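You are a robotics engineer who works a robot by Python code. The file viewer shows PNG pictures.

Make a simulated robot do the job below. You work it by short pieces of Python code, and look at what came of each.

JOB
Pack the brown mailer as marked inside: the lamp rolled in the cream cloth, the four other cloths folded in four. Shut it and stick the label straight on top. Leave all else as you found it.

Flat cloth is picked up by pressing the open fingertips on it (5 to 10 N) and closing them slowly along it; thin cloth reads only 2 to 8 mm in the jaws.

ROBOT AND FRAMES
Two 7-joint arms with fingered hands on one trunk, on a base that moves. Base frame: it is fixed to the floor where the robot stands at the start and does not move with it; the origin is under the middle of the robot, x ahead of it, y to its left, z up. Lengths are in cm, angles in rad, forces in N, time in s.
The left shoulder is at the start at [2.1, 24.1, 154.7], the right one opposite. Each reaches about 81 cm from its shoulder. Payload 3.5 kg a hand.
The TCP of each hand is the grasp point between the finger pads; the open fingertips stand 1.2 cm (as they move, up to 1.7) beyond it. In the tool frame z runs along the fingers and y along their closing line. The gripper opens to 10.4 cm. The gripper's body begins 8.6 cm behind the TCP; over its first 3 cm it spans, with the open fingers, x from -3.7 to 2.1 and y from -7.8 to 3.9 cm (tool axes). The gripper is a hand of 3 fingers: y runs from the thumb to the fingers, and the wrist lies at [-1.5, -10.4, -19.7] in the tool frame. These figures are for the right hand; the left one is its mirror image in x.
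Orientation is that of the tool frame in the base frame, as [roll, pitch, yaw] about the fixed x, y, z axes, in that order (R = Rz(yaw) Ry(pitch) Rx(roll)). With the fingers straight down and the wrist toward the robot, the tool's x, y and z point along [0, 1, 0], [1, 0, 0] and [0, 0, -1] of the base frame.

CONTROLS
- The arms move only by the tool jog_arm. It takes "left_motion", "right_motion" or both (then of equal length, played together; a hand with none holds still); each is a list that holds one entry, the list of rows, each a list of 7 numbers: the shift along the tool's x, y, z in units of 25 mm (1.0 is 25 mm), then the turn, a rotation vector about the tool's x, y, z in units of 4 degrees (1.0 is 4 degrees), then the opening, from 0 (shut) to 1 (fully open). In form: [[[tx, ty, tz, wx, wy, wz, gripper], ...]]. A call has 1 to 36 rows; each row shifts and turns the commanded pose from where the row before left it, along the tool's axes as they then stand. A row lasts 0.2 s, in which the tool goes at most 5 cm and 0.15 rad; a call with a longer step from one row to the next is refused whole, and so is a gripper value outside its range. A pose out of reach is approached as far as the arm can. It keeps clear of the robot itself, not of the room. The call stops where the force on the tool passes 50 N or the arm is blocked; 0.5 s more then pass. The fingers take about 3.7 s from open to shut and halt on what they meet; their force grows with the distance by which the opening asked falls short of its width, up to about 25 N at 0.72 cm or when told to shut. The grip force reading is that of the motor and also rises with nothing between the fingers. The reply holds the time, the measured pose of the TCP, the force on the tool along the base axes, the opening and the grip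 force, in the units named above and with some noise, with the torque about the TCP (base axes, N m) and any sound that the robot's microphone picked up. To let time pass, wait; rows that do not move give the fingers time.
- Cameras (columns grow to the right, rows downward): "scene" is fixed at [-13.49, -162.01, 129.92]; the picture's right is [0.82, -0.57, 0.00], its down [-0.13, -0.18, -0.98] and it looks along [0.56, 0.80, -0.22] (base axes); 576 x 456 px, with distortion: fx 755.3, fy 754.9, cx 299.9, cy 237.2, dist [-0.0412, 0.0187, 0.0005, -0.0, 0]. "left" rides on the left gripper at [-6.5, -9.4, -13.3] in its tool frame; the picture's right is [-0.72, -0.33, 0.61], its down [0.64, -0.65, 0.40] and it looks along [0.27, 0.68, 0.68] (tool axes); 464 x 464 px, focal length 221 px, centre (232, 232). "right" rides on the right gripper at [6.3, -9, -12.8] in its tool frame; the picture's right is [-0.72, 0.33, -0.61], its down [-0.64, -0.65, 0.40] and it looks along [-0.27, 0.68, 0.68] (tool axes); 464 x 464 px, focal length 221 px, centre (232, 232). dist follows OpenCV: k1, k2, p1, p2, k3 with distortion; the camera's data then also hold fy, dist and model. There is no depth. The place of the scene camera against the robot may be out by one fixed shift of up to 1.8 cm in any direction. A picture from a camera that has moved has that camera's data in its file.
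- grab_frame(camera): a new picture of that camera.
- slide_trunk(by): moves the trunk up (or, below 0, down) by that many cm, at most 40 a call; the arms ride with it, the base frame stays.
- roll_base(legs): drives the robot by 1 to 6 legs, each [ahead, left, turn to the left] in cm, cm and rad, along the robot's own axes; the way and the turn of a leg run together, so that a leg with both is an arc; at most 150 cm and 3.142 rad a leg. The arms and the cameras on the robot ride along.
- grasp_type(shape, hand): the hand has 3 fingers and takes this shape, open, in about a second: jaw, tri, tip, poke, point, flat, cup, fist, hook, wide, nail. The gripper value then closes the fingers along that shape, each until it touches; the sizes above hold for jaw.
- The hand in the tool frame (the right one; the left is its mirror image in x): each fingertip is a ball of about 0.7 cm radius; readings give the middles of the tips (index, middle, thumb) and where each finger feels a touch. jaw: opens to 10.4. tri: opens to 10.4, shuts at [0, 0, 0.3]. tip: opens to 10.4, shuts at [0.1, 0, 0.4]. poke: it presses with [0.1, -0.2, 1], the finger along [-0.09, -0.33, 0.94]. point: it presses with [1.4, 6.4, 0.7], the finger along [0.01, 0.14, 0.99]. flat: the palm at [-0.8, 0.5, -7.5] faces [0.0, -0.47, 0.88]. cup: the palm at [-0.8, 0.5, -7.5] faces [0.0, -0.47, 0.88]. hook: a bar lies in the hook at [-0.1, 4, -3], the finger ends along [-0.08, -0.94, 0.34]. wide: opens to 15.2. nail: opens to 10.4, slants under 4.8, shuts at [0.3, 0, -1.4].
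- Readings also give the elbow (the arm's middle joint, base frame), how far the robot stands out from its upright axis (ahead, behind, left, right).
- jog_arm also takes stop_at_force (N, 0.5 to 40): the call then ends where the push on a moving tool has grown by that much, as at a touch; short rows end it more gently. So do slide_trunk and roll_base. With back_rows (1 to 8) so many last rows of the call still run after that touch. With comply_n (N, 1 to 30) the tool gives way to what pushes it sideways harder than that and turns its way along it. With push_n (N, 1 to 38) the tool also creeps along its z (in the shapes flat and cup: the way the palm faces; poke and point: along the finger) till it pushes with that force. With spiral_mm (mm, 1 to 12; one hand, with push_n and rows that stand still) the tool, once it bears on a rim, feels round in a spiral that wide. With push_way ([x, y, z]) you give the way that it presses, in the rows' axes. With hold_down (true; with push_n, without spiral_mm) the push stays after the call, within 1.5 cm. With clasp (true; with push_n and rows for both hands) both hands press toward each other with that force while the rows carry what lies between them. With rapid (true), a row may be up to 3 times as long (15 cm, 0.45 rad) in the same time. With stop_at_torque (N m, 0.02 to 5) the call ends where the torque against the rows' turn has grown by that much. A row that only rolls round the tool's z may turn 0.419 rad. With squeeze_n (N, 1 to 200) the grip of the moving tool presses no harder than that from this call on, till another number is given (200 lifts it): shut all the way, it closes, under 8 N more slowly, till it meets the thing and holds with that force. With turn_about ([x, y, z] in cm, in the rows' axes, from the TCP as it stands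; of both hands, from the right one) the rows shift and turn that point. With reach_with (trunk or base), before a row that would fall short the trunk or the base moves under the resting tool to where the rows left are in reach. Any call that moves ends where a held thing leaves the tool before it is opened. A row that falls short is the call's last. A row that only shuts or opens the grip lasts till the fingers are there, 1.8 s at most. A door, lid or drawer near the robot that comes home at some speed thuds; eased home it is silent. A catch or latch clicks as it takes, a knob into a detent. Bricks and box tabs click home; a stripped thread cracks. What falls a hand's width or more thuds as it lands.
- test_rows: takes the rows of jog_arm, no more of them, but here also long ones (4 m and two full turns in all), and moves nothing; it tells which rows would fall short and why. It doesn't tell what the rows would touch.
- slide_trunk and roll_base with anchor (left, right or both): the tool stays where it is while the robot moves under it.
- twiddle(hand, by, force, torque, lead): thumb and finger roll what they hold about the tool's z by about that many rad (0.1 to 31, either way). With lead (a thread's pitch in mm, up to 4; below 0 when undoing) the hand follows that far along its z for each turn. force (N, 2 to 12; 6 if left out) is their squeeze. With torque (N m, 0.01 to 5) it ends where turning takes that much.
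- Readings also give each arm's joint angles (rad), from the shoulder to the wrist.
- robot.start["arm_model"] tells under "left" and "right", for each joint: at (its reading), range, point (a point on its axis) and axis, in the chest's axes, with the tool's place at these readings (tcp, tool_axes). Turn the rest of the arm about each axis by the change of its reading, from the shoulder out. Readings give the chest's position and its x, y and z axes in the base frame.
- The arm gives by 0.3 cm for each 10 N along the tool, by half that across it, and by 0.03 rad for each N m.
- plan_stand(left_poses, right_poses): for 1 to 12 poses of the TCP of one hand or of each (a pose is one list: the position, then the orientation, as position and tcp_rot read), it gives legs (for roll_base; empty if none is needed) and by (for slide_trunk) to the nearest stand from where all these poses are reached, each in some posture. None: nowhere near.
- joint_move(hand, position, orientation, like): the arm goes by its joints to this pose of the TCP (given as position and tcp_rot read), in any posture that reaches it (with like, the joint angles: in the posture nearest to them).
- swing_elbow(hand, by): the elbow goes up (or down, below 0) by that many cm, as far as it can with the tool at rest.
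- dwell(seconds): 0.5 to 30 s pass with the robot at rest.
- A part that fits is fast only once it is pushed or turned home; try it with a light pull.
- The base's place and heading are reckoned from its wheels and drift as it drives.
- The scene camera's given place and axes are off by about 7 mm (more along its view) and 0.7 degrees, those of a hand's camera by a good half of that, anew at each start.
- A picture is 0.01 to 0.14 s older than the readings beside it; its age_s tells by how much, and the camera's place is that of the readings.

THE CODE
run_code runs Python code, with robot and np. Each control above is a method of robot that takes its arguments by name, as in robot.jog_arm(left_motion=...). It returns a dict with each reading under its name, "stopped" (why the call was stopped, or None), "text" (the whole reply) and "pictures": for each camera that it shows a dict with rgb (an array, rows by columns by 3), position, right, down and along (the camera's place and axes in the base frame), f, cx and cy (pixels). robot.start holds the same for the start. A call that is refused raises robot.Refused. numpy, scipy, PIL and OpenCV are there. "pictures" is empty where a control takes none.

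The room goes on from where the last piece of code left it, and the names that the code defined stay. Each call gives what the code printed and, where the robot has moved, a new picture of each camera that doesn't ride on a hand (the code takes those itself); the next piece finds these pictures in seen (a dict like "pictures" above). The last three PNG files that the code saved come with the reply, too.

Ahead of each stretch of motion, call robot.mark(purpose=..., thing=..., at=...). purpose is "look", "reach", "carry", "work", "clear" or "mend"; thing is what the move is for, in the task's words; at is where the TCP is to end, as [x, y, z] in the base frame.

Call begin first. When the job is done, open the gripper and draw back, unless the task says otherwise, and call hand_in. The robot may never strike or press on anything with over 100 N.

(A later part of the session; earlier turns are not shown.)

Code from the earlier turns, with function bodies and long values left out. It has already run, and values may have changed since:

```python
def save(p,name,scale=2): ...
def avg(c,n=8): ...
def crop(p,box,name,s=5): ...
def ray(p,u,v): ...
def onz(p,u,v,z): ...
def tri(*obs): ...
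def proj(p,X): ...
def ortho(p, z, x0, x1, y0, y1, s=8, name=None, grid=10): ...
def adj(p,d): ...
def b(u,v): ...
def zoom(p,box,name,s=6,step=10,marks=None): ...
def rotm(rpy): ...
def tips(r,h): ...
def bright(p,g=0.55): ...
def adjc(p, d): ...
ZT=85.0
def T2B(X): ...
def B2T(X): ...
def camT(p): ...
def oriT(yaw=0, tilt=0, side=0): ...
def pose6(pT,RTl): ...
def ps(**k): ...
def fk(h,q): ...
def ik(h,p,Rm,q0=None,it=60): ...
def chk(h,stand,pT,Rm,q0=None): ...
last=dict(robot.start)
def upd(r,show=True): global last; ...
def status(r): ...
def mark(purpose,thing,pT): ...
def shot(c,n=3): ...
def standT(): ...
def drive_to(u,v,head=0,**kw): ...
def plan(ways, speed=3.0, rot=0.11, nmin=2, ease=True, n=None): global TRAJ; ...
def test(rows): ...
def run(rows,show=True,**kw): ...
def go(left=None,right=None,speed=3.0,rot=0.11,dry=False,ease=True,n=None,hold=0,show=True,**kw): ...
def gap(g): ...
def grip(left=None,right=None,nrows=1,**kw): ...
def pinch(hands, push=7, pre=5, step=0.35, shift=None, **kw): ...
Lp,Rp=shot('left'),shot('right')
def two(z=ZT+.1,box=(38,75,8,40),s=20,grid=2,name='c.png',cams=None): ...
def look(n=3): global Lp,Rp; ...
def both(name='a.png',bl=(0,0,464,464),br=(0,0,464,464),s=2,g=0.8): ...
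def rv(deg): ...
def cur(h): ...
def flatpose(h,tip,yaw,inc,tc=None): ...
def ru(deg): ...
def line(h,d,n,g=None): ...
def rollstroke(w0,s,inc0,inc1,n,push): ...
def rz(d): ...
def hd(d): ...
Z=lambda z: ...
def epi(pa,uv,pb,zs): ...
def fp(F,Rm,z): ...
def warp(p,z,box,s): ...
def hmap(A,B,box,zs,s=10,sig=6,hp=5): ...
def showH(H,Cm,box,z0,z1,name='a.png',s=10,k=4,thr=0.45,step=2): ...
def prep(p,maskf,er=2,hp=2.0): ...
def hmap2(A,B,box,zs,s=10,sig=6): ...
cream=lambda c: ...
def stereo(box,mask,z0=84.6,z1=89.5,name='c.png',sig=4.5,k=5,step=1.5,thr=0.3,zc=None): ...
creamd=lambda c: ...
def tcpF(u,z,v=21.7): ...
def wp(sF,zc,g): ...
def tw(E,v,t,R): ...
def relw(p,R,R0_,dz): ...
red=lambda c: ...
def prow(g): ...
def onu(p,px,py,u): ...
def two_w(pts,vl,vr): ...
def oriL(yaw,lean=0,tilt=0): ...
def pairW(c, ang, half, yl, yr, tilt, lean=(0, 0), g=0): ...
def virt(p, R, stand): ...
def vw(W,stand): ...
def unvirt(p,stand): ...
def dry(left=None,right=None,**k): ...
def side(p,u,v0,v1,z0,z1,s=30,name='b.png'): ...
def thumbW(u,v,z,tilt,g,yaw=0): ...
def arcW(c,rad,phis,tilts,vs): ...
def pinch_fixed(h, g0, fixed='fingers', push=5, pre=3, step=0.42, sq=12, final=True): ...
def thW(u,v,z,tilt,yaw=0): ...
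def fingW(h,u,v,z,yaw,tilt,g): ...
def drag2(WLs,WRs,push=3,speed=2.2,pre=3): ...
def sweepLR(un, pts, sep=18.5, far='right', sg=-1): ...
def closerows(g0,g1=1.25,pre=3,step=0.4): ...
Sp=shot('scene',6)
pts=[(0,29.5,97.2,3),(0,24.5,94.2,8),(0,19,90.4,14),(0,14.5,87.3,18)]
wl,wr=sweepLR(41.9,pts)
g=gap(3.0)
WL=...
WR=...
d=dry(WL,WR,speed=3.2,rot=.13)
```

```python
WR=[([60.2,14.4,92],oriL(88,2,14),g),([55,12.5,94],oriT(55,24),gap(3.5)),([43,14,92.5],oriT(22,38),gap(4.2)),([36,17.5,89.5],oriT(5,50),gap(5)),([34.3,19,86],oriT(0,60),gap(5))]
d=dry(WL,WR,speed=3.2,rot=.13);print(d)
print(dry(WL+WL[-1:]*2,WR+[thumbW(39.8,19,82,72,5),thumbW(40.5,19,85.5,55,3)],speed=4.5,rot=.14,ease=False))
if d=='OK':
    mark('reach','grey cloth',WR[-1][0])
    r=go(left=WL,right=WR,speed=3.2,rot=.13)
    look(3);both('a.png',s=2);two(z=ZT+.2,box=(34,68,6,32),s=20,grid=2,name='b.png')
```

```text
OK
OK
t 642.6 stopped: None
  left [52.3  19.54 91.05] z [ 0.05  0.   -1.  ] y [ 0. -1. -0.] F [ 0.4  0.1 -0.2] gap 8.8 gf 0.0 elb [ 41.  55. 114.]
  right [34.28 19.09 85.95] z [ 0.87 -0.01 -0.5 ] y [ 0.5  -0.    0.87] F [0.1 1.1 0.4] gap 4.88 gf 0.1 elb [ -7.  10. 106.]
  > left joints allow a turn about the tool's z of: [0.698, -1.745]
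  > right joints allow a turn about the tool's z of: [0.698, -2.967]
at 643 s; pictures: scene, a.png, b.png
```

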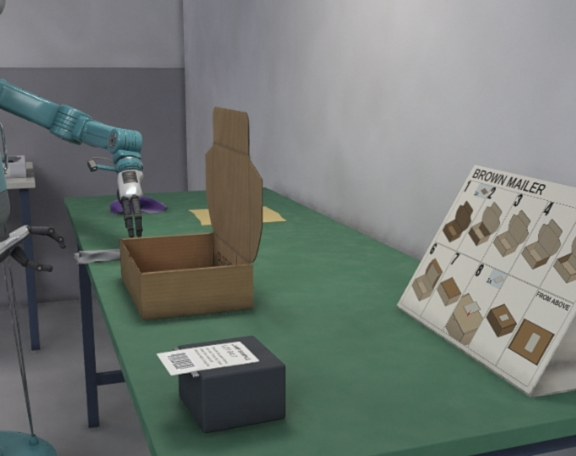

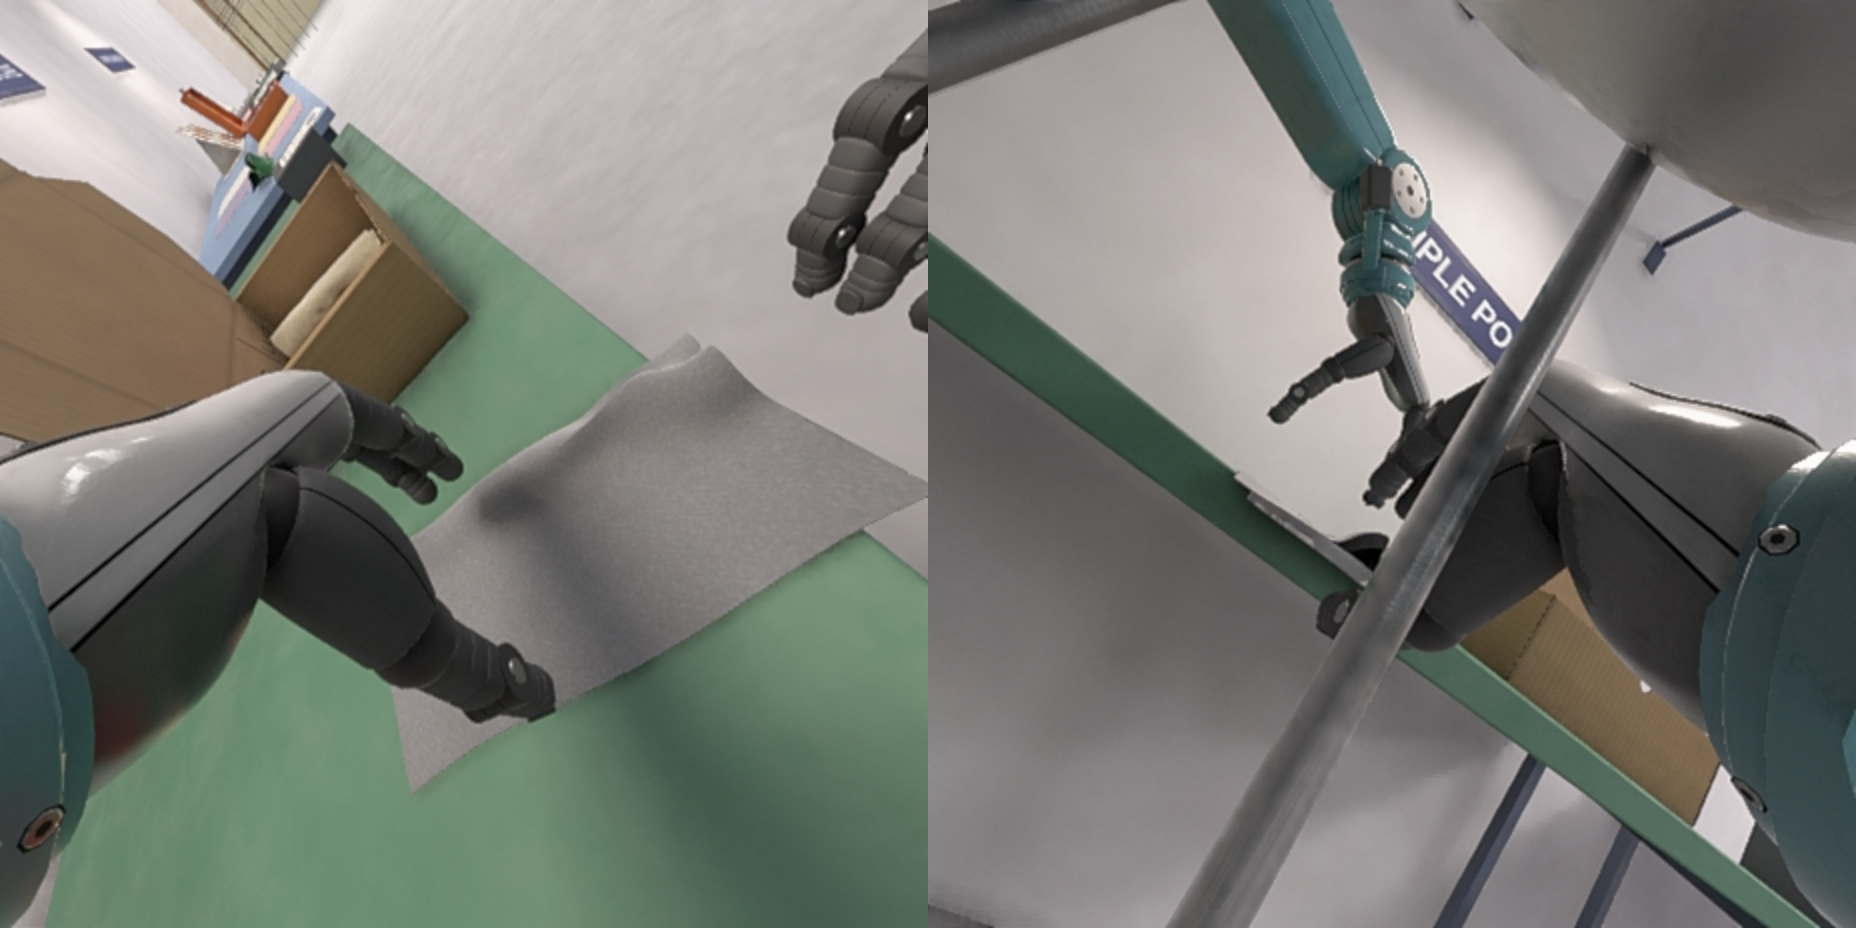

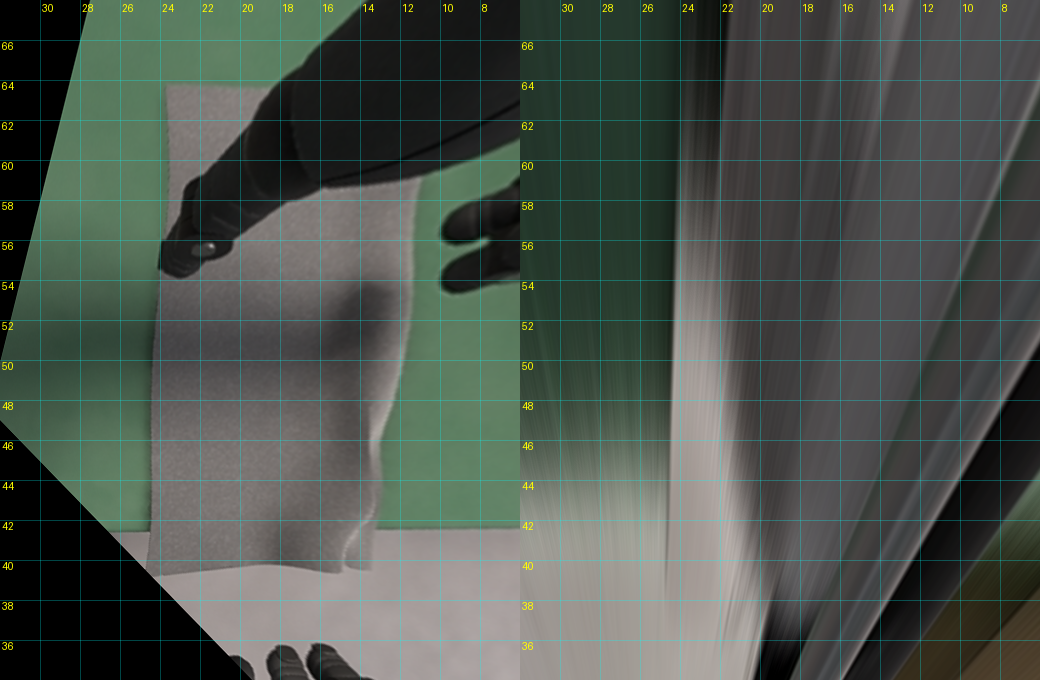

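```python
Sp=shot('scene',8);zoom(bright(Sp,.7),(0,170,110,456),'b.png',s=4,step=20)
print(Rp['position'].round(1))
def plane(p,a,b):
    o,d1=ray(p,*a);_,d2=ray(p,*b);n=np.cross(d1,d2);n/=np.linalg.norm(n);return n,n@o
for px in ((356,75),(246,275),(141,464)):
    o,d=ray(Rp,*px);print(px,[(o+d/np.linalg.norm(d)*t).round(1) for t in (2,4,7,12)])
print(last['text'][-700:])
```

```text
[17.6 25.4 84.3]
(356, 75) [array([18.6, 25.1, 86. ]), array([19.7, 24.7, 87.7]), array([21.2, 24.2, 90.2]), array([23.8, 23.4, 94.4])]
(246, 275) [array([19.4, 24.5, 84.6]), array([21.1, 23.6, 84.9]), array([23.8, 22.3, 85.3]), array([28.3, 20.2, 86. ])]
(141, 464) [array([19.1, 24.5, 83.3]), array([20.5, 23.7, 82.2]), array([22.7, 22.4, 80.6]), array([26.4, 20.2, 78. ])]
, 1.297]
right_force: [0.4, 1.0, 0.4]
right_moment: [0.03, 0.04, -0.12]
right_finger_gap: 4.88
right_grasp_force: 0.1
right_shape: jaw
right_fingertips: [[0.64, 3.19, 0.41], [-1.05, 3.05, 0.47], [0.08, -3.3, 0.31]]
right_joint angles: [-0.813, 0.077, -0.26, 1.812, 0.281, 0.831, -0.38]
right_elbow: [-4.3, 11.8, 105.6]
left joints allow a turn about the tool's z of: [0.698, -1.745]
right joints allow a turn about the tool's z of: [0.698, -2.967]
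trunk travel left (down, up): [-36.1, 39.3]
robot x, y, heading: [18.48, 32.3, -0.26]
stands out: [48.0, 24.0, 30.0, 31.0]
chest position: [21.5, 31.39, 126.7]
chest axes: [[0.9617, -0.261, -0.0837], [0.262, 0.9651, -0.0001], [0.0808, -0.0218, 0.9965]]
at 643 s; pictures: b.png
```

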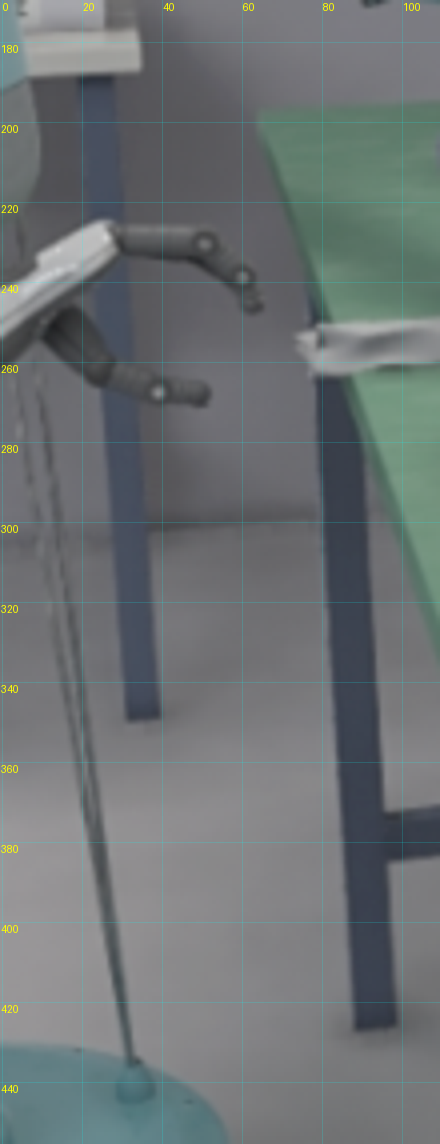

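```python
zoom(bright(Rp,.7),(135,220,245,320),'a.png',s=9,step=10);zoom(bright(Sp,.7),(65,240,125,275),'b.png',s=16,step=5)
onv=lambda p,x,y,v:(lambda o,d:(o+d*(v-o[1])/d[1]).round(1))(*ray(p,x,y))
print('top corner',onv(Rp,154,236,24.6),'bot',onv(Rp,160,250,23.6))
for px in ((175,262),(195,276),(212,290)):
    o,d=ray(Rp,*px);print(px,[(o+d*(u-o[0])/d[0]).round(1) for u in (38.8,39.6)])
print('edge',[onz(Lp,x,y,85) for x,y in ((300,160),(450,281))])
o,d=ray(Rp,100,190);print([(o+d*(u-o[0])/d[0]).round(1) for u in (41.2,)])
```

```text
top corner [44.1 24.6 85.2] bot [38.1 23.6 84.4]
(175, 262) [array([38.8, 21.8, 84.3]), array([39.6, 21.6, 84.3])]
(195, 276) [array([38.8, 19.4, 84.4]), array([39.6, 19.2, 84.4])]
(212, 290) [array([38.8, 17.1, 84.4]), array([39.6, 16.8, 84.4])]
edge [array([41.512,  8.442, 85.   ]), array([41.464, 25.836, 85.   ])]
[array([41.2, 31.1, 85.4])]
at 643 s; pictures: a.png, b.png
```

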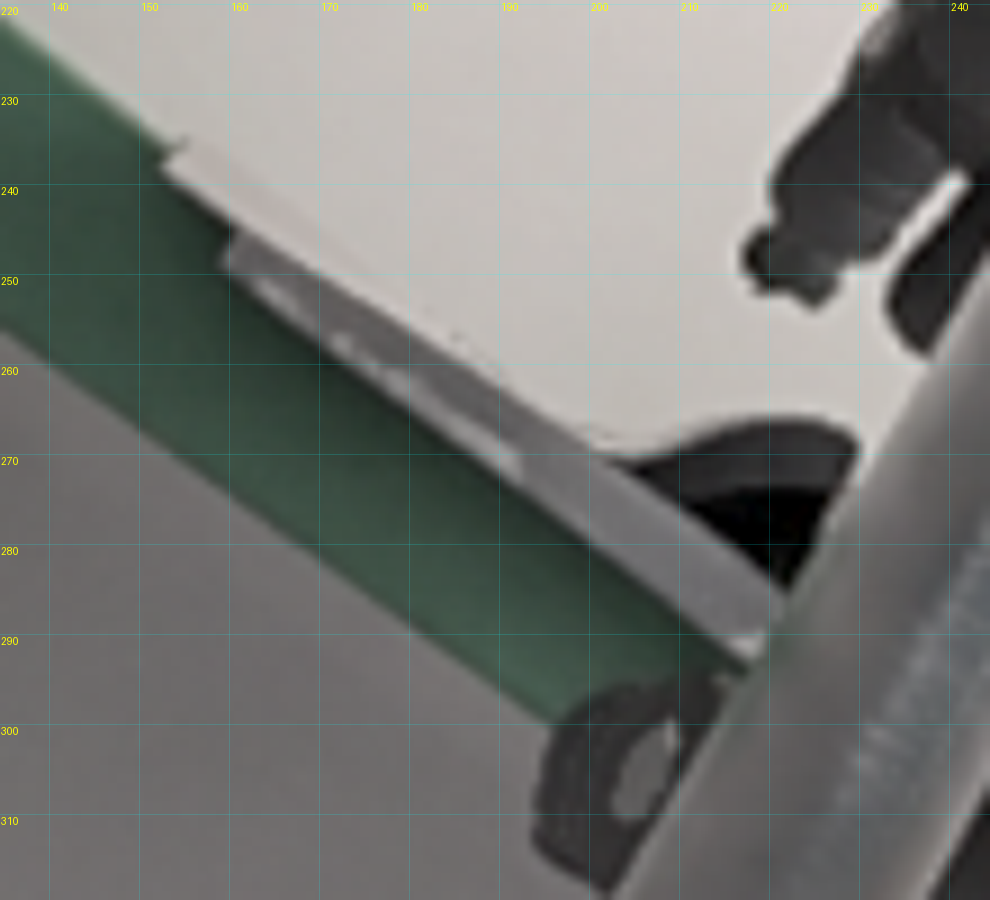

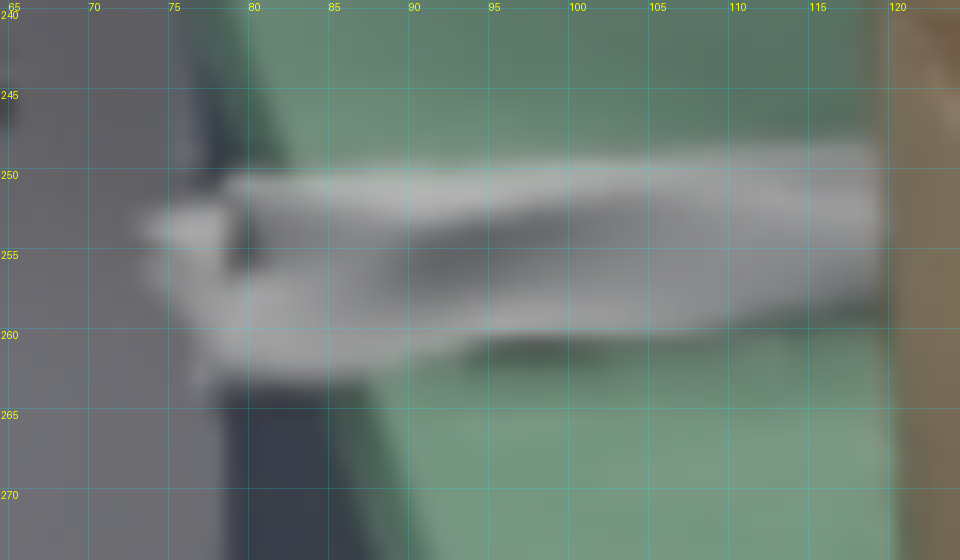

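```python
vA=19.3;yw=15
WA=[thumbW(33.2,18.6,82.3,62,4.6,14),thumbW(37.5,19.1,82.5,68,4.6,yw),thumbW(40.2,vA,82.9,68,4.6,yw),thumbW(40.2,vA,84.4,64,4.0,yw),thumbW(40.6,vA,85.65,55,3.0,yw)]
Rl=oriL(-90,3,0);gB=gap(8.1)
WB=[([52.8,19,89.8],Rl,gap(8.5)),([53.4,18.4,87.8],Rl,gB),([53.4,18.4,86.3],Rl,gB),([53.4,18.4,85.9],Rl,gB),([53.4,18.4,85.9],Rl,gB)]
d=dry(WB,WA,speed=1.2,rot=.08);print(d)
if d=='OK':
    mark('work','grey cloth',WA[-1][0])
    r=go(left=WB,right=WA,speed=1.2,rot=.08,hold=2)
    look(4);both('a.png',(250,90,464,280),(110,190,300,350),s=4.6,g=0.7)
    Sp=shot('scene',8);zoom(bright(Sp,.8),(30,215,130,280),'c.png',s=12,step=10)
    print([B2T(t).round(2) for t in tips(last,'right')])
```

```text
OK
t 646.3 stopped: None
  left [53.42 18.19 85.82] z [ 0.05 -0.   -1.  ] y [-0. -1.  0.] F [ 0.4 -1.4  8. ] gap 7.57 gf 1.6 elb [ 40.  52. 112.]
  right [41.62 19.53 87.7 ] z [ 0.79  0.21 -0.57] y [0.55 0.15 0.82] F [-0.1  0.6 -0.5] gap 2.79 gf 0.0 elb [ -2.   3. 103.]
  > left_mean force: [0.35, -0.41, 6.89]
  > right_mean force: [-0.01, 0.46, -0.77]
  > left joints allow a turn about the tool's z of: [0.349, -1.396]
  > right joints allow a turn about the tool's z of: [0.698, -4.014]
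[array([42.89, 20.44, 89.14]), array([43.51, 18.81, 89.22]), array([40.82, 19.21, 86.03])]
at 647 s; pictures: scene, a.png, c.png
```

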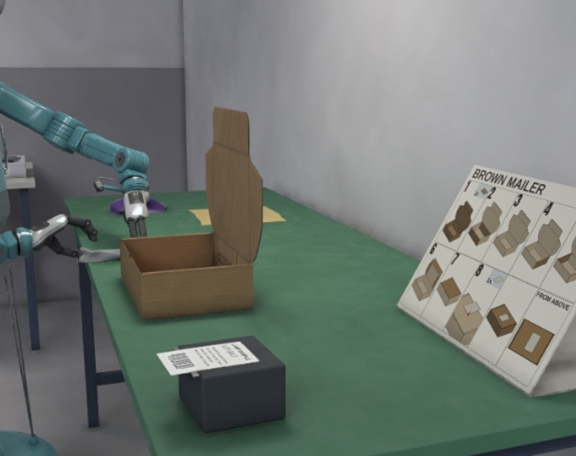

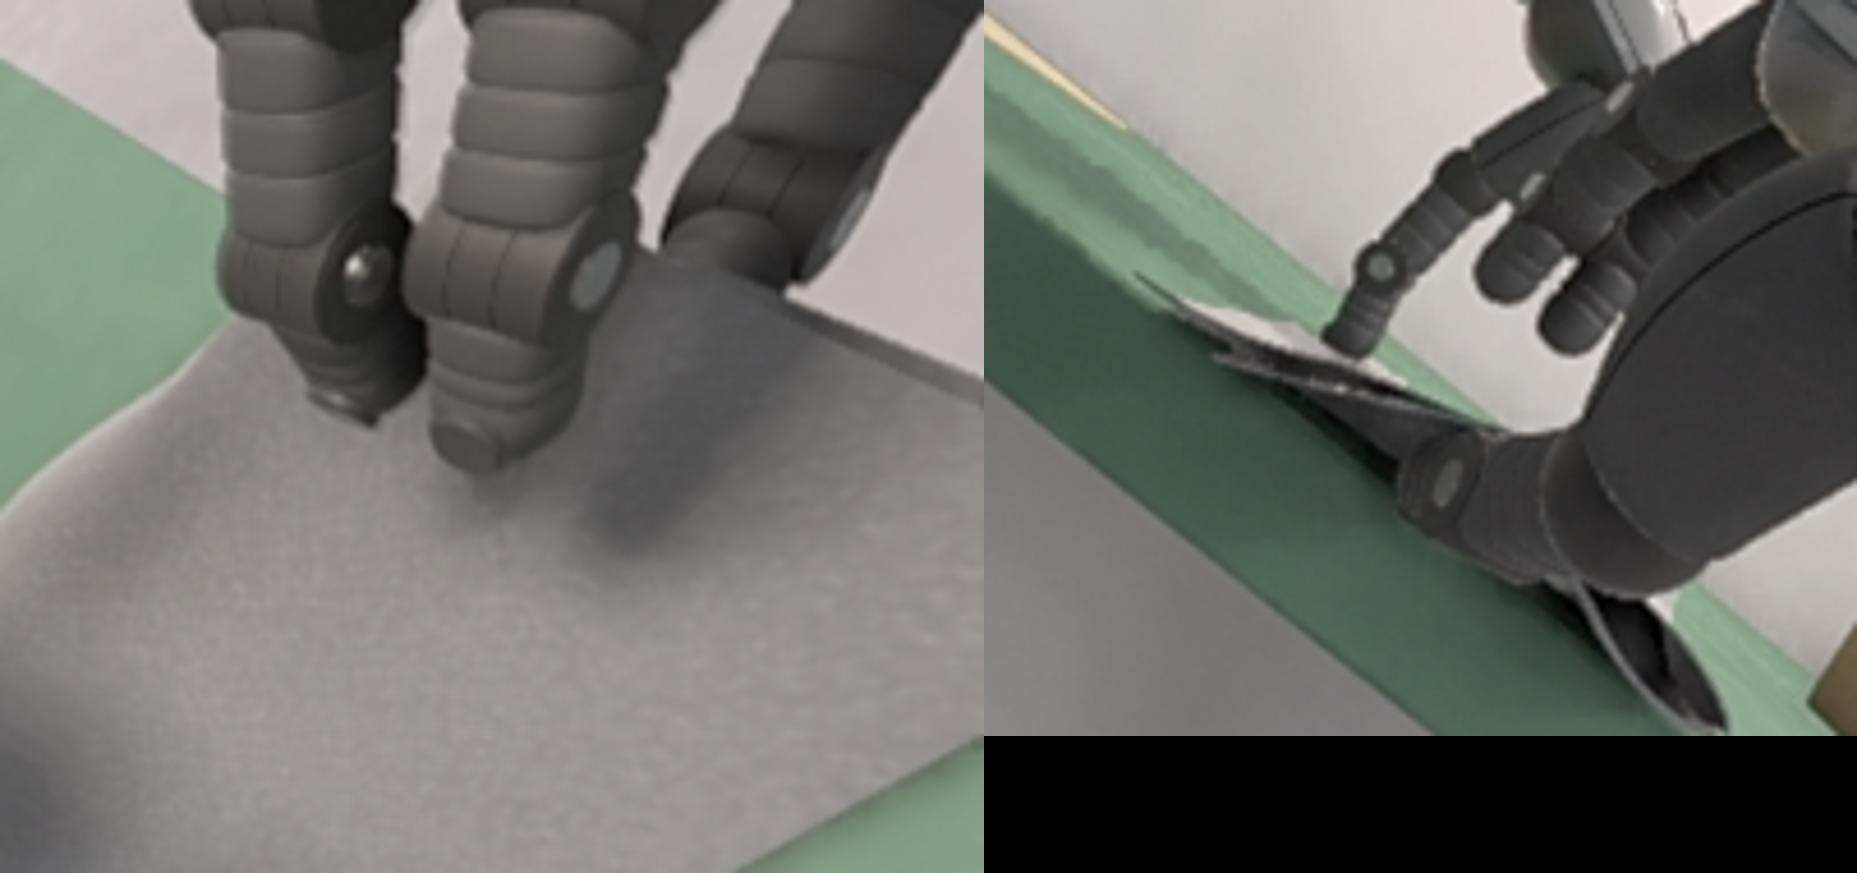

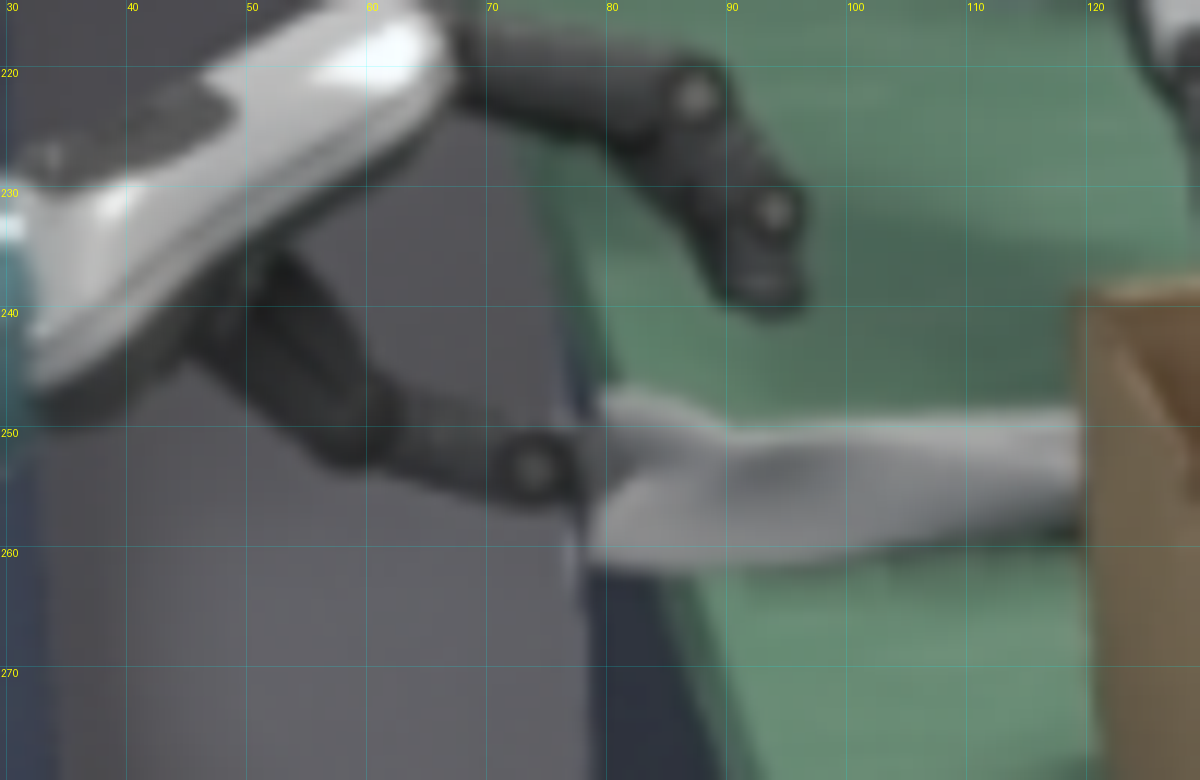

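```python
def close_on_thumb(h='right',g0=3.0,sq=10):
    gs=[g0,2.5,2.0,1.6,1.25];rr=[prow(x) for x in gs[1:]]
    for i in range(len(rr)): rr[i][1]=-(gs[i]-gs[i+1])/2/2.5
    rr+=[[0,-0.55/2.5,0,0,0,0,gap(0.5)],prow(0),prow(0)]
    return run({h:rr},squeeze_n=sq)
def arcL(c,rad,phis,tilts,vs,yw): return [([c[0]-rad*np.cos(np.radians(f)),v,c[1]+rad*np.sin(np.radians(f))],oriL(yw,t-55,55),0) for f,t,v in zip(phis,tilts,vs)]
r=close_on_thumb();print(last['right_fingertips'])
look(3);both('a.png',(250,90,464,280),(110,190,300,350),s=4.6,g=0.7)
C=(51.4,85.6);vA=19.35
F1=arcL(C,10.3,(25,46),(50,42),(vA,vA),15)
WL=[([54.1,18.4,88.3],Rl,gB),([57,23,91],Rl,gB),([58,32,92],oriL(-85,5,3),gap(7)),([57,37,92],oriL(-80,5,5),gap(6))]
F2=arcL(C,10.1,(49,54,72,92),(41,38,25,8),(vA,vA,19.1,18.9),15)
F3=arcL(C,10.2,(115,135,152),(-5,-14,-20),(18.7,18.5,18.4),15)
print(dry([(None,None,None)]*2+WL+WL[-1:]*3,F1+F2+F3,speed=3))
```

```text
t 650.8 stopped: None
  left [53.43 18.24 85.82] z [ 0.05 -0.   -1.  ] y [-0. -1.  0.] F [ 0.3 -0.7  6.3] gap 6.45 gf 0.3 elb [ 40.  52. 112.]
  right [40.82 19.32 86.6 ] z [ 0.79  0.22 -0.57] y [0.55 0.15 0.82] F [-0.9  0.2  1. ] gap 0.0 gf 10.0 elb [ -2.   2. 103.]
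  > left_mean force: [0.26, -0.43, 6.36]
  > right_mean force: [-0.7, 0.44, 0.96]
  > right_touch: [-, -, [-0.14, -1.14, 1.17]]
  > right joints allow a turn about the tool's z of: [0.698, -4.014]
[[0.78, 0.27, 0.39], [-1.09, 0.18, 0.43], [0.13, -0.76, 0.41]]
OK
at 651 s; pictures: scene, a.png
```

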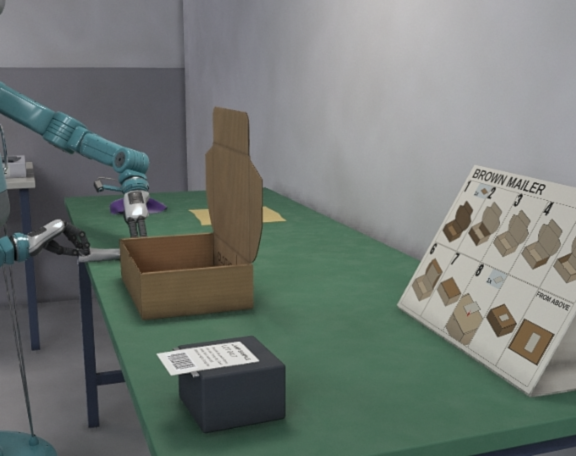

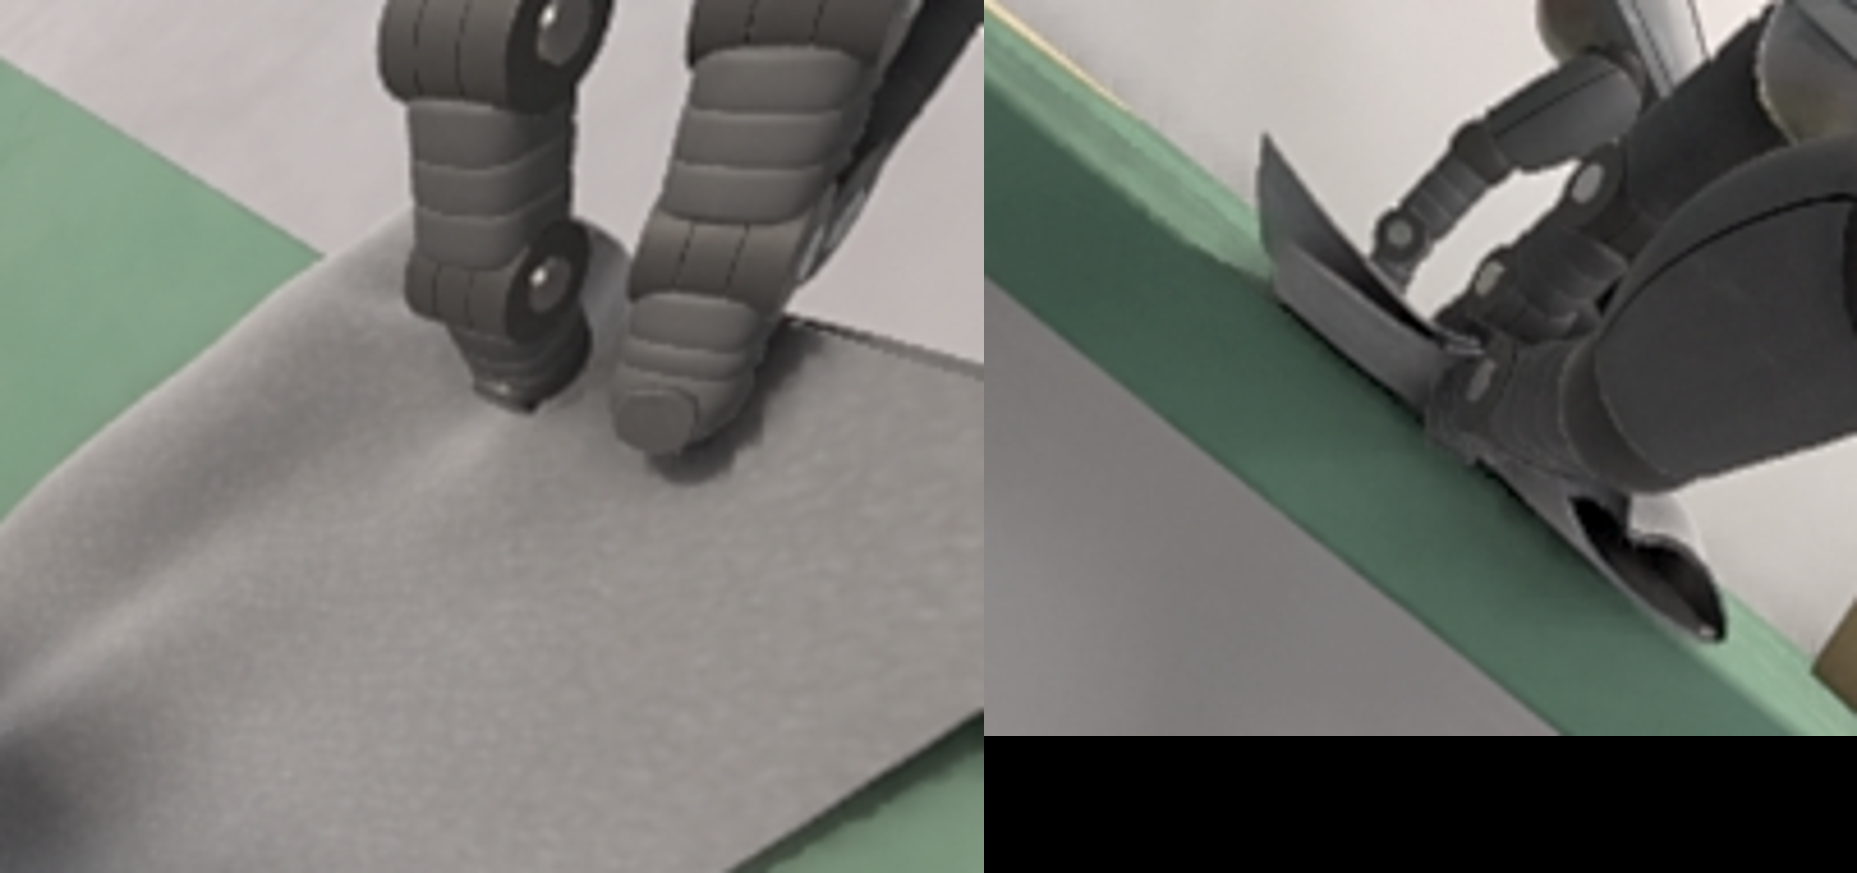

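```python
mark('work','grey cloth',[61.7,18.4,87.5])
gB=gap(8.5)
r=go(left=[([53.42,18.3,86.05],Rl,gap(8.0)),([53.42,18.4,86.1],Rl,gB)],right=F1,speed=1.6)
WL=[([54.1,18.4,88.3],Rl,gB),([57,23,91],Rl,gB),([58,32,92],oriL(-85,5,3),gap(7)),([57,37,92],oriL(-80,5,5),gap(6))]
if not r['stopped']:
    r=go(left=WL+WL[-1:]*3,right=F2+F3,speed=2.0,hold=1)
look(4);both('a.png',(150,60,400,310),(50,150,300,400),s=3.6)
```

```text
t 652.8 stopped: None
  left [53.37 18.58 86.06] z [ 0.05 -0.   -1.  ] y [-0. -1.  0.] F [0.6 0.6 2.8] gap 8.48 gf 7.1 elb [ 40.  52. 112.]
  right [44.31 19.37 93.  ] z [ 0.64  0.21 -0.74] y [0.72 0.15 0.67] F [ 0.3  0.5 -1.1] gap 0.0 gf 4.6 elb [ -3.   7. 102.]
  > left joints allow a turn about the tool's z of: [0.349, -1.222]
  > right joints allow a turn about the tool's z of: [0.175, -4.538]
t 653.9 stopped: stopped in row 3 (left hand): the held thing left the tool; the commanded pose is now the measured one
  left [54.51 18.7  88.88] z [ 0.05  0.   -1.  ] y [ 0. -1. -0.] F [ 0.3 -0.  -0.2] gap 8.78 gf 0.0 elb [ 40.  53. 113.]
  right [44.9  19.34 93.18] z [ 0.62  0.21 -0.76] y [0.74 0.15 0.65] F [ 0.2  0.4 -0.9] gap 0.0 gf 4.7 elb [ -2.   8. 102.]
  > left joints allow a turn about the tool's z of: [0.349, -1.571]
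  > right joints allow a turn about the tool's z of: [0.175, -4.887]
  > stopped in row 3 (left hand): the held thing left the tool; the commanded pose is now the measured one
at 654 s; pictures: scene, a.png
```

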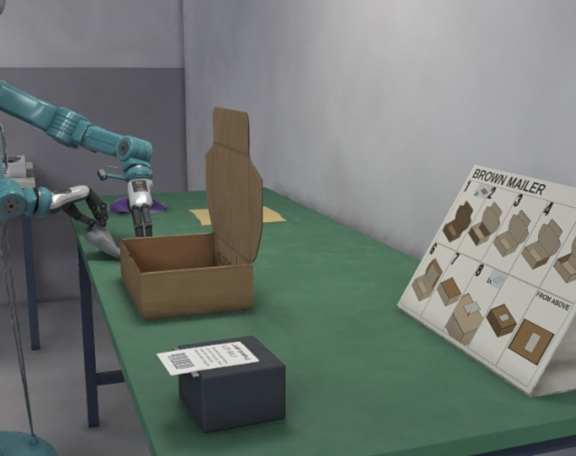

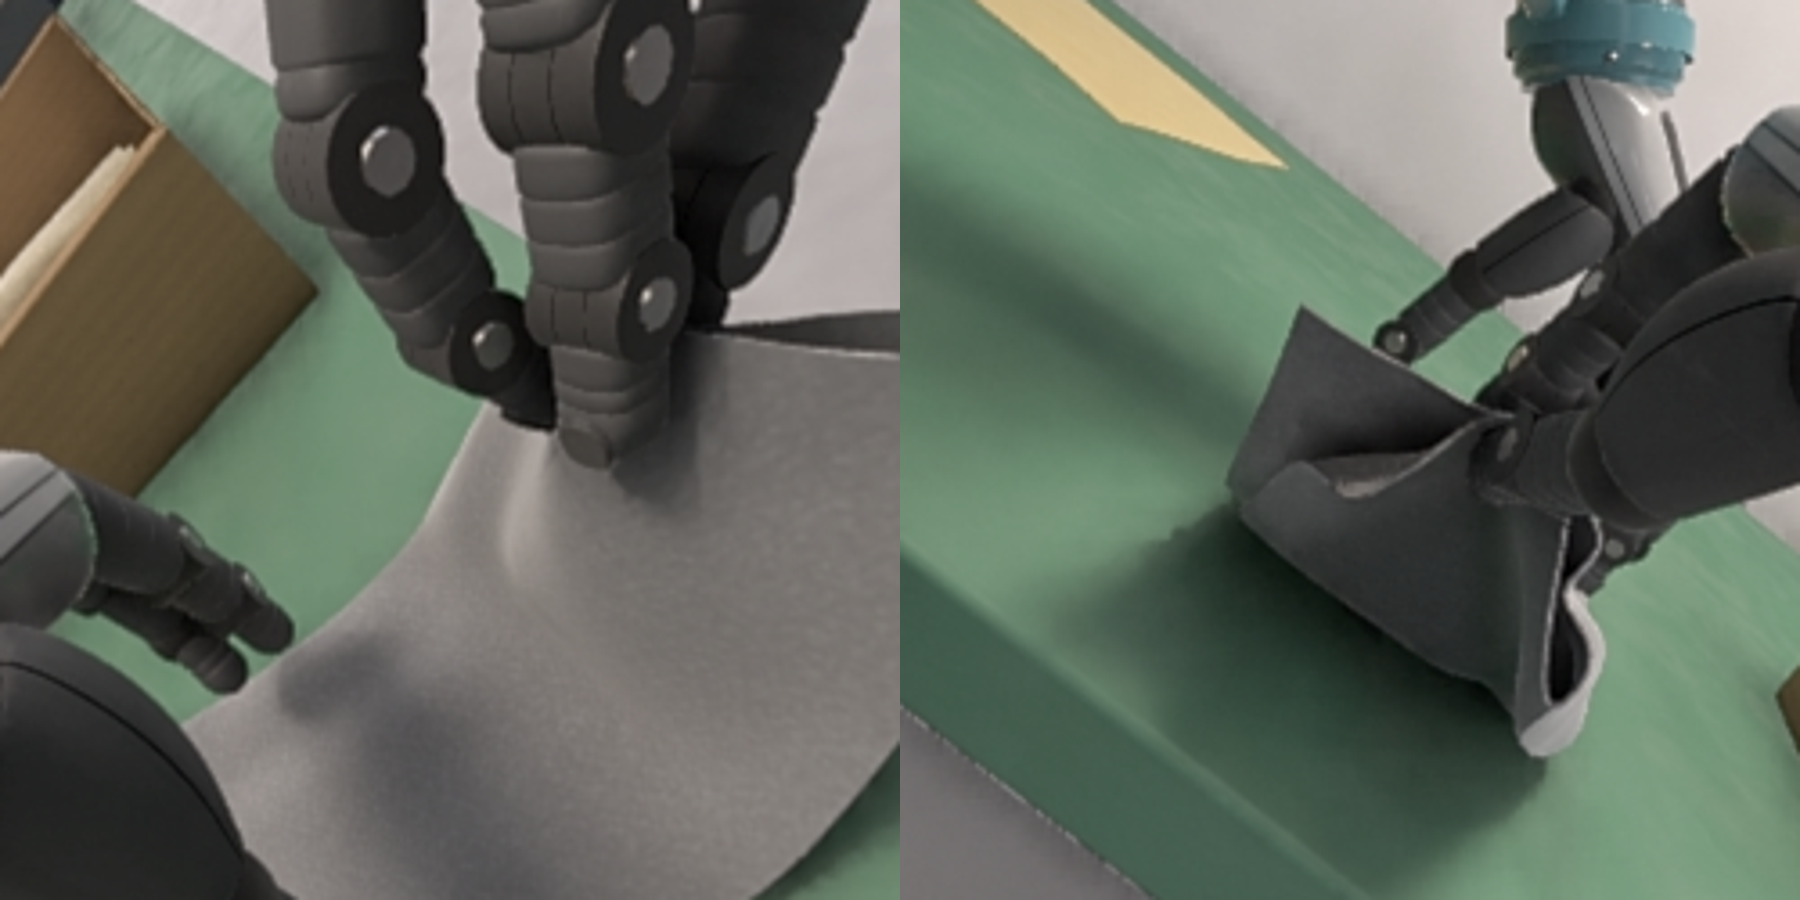

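```python
r=go(left=WL[1:]+WL[-1:]*3,right=F2[1:]+F3,speed=2.0,hold=1)
look(4);both('a.png',(150,60,400,310),(50,150,300,400),s=3.6);print(last['right_fingertips'])
```

```text
t 658.3 stopped: None
  left [56.96 36.95 92.03] z [ 0.11 -0.08 -0.99] y [ 0.17 -0.98  0.1 ] F [ 0.5 -0.2 -0.3] gap 6.14 gf 0.0 elb [ 39.  72. 114.]
  right [60.39 18.37 90.45] z [-0.35  0.21 -0.91] y [ 0.94  0.15 -0.32] F [ 0.7 -0.4  0. ] gap 0.0 gf 4.1 elb [ 32.   6. 102.]
  > left joints allow a turn about the tool's z of: [2.443, -2.269]
  > right joints allow a turn about the tool's z of: [1.047, -1.396]
[[0.69, 0.41, 0.54], [-1.09, 0.18, 0.43], [-0.07, -0.69, 0.43]]
at 659 s; pictures: scene, a.png
```

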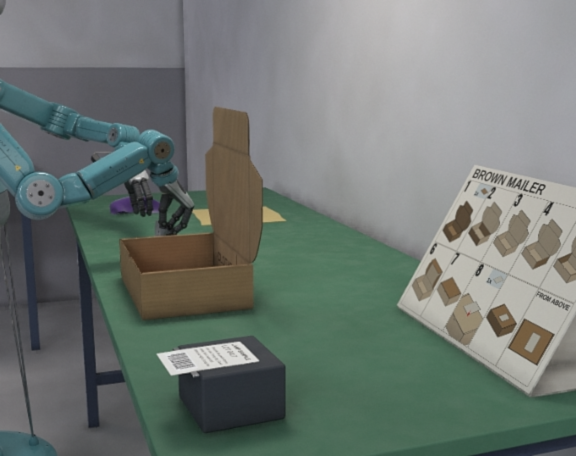

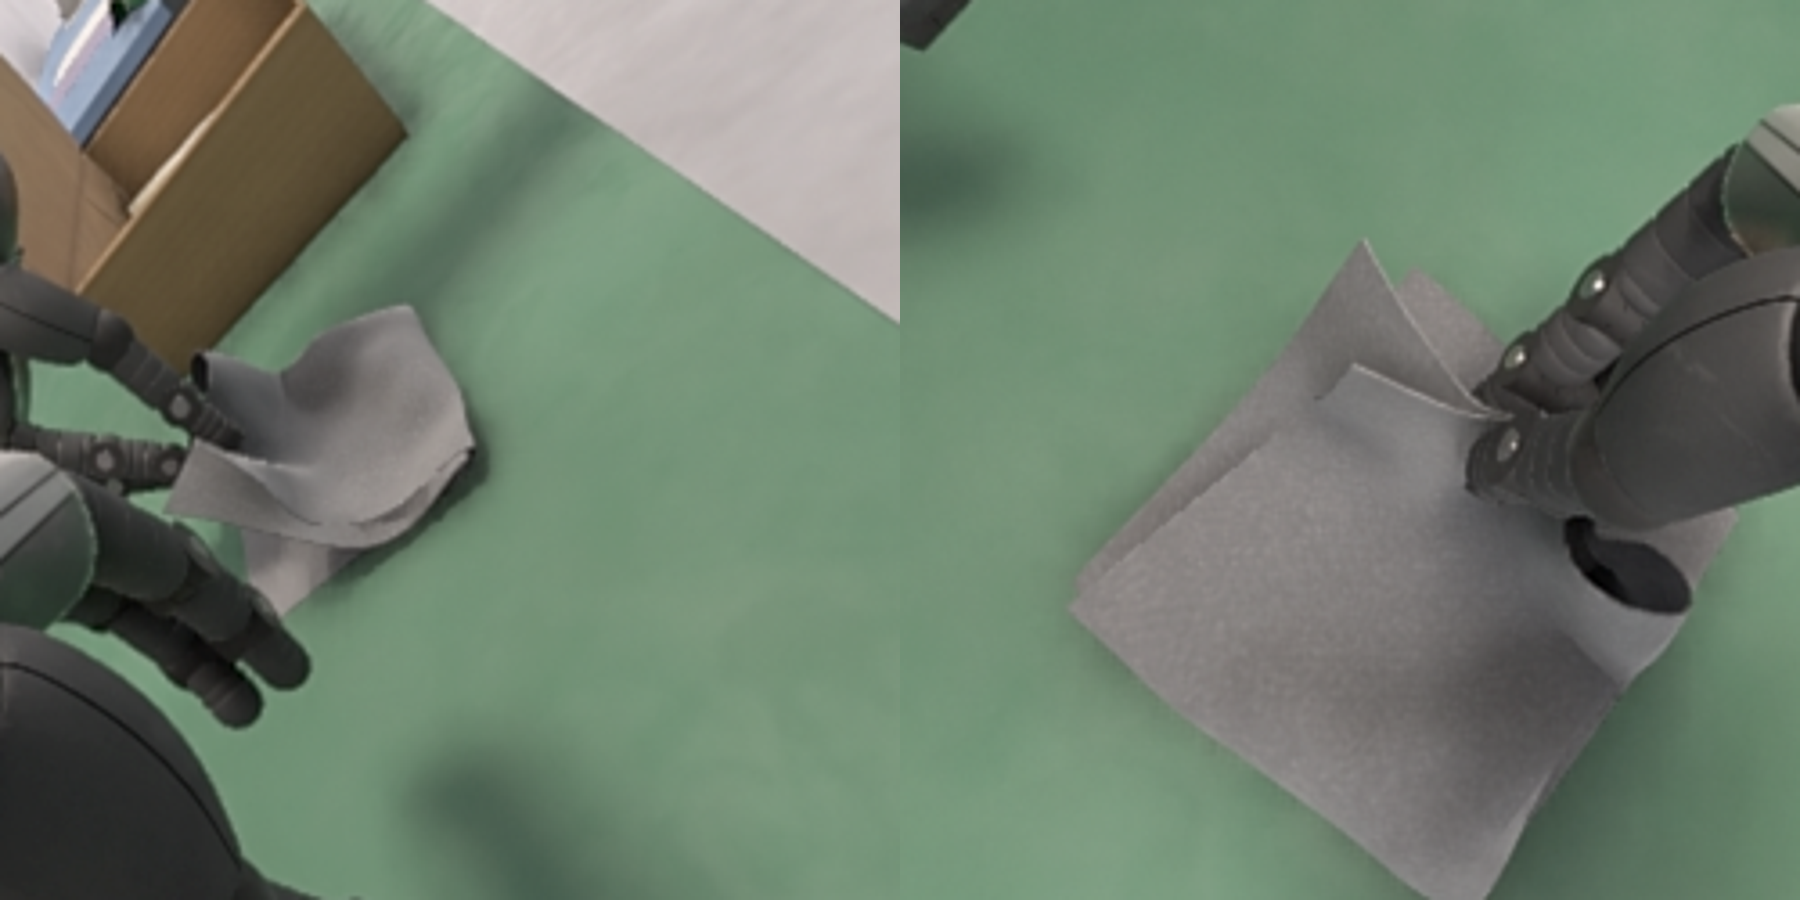

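```python
print('fold',onz(Rp,97,318.6,86),'far corner',onz(Rp,192,224,85.3),onz(Rp,281.5,292,85.6))
F4=[([61.4,18.3,89],oriL(15,-24-55,55),0),([61.9,18.2,87.5],oriL(15,-26-55,55),0)]
d=dry(right=F4);print(d)
if d=='OK':
    r=go(right=F4,speed=1.2,show=False)
    mark('clear','grey cloth',[56,16,94])
    g=gap(2.4)
    r=go(right=[([62.2,18.2,88.1],oriL(15,-20-55,55),g)],n=6,ease=False,hold=1,show=False)
    r=go(right=[([62.2,18,92],oriL(15,-14-55,55),g),([56,14,95],oriT(20,0),gap(3.2))],speed=2.2)
    look(4);both('a.png',(150,60,400,310),(50,100,300,350),s=3.6)
    two(z=ZT+.6,box=(44,70,6,30),s=24,grid=2,name='b.png')
```

```text
fold [52.04  23.879 86.   ] far corner [63.791 23.535 85.3  ] [64.048 11.542 85.6  ]
OK
t 663.6 stopped: None
  left [56.96 36.96 92.02] z [ 0.11 -0.08 -0.99] y [ 0.17 -0.98  0.1 ] F [ 0.1 -0.4 -0.4] gap 6.14 gf 0.1 elb [ 39.  72. 114.]
  right [55.99 14.   95.04] z [-0. -0. -1.] y [ 0.94  0.34 -0.  ] F [ 1.2  0.1 -0.6] gap 3.22 gf 0.0 elb [ 25.  -2. 101.]
  > right joints allow a turn about the tool's z of: [1.571, -3.491]
at 664 s; pictures: scene, a.png, b.png
```

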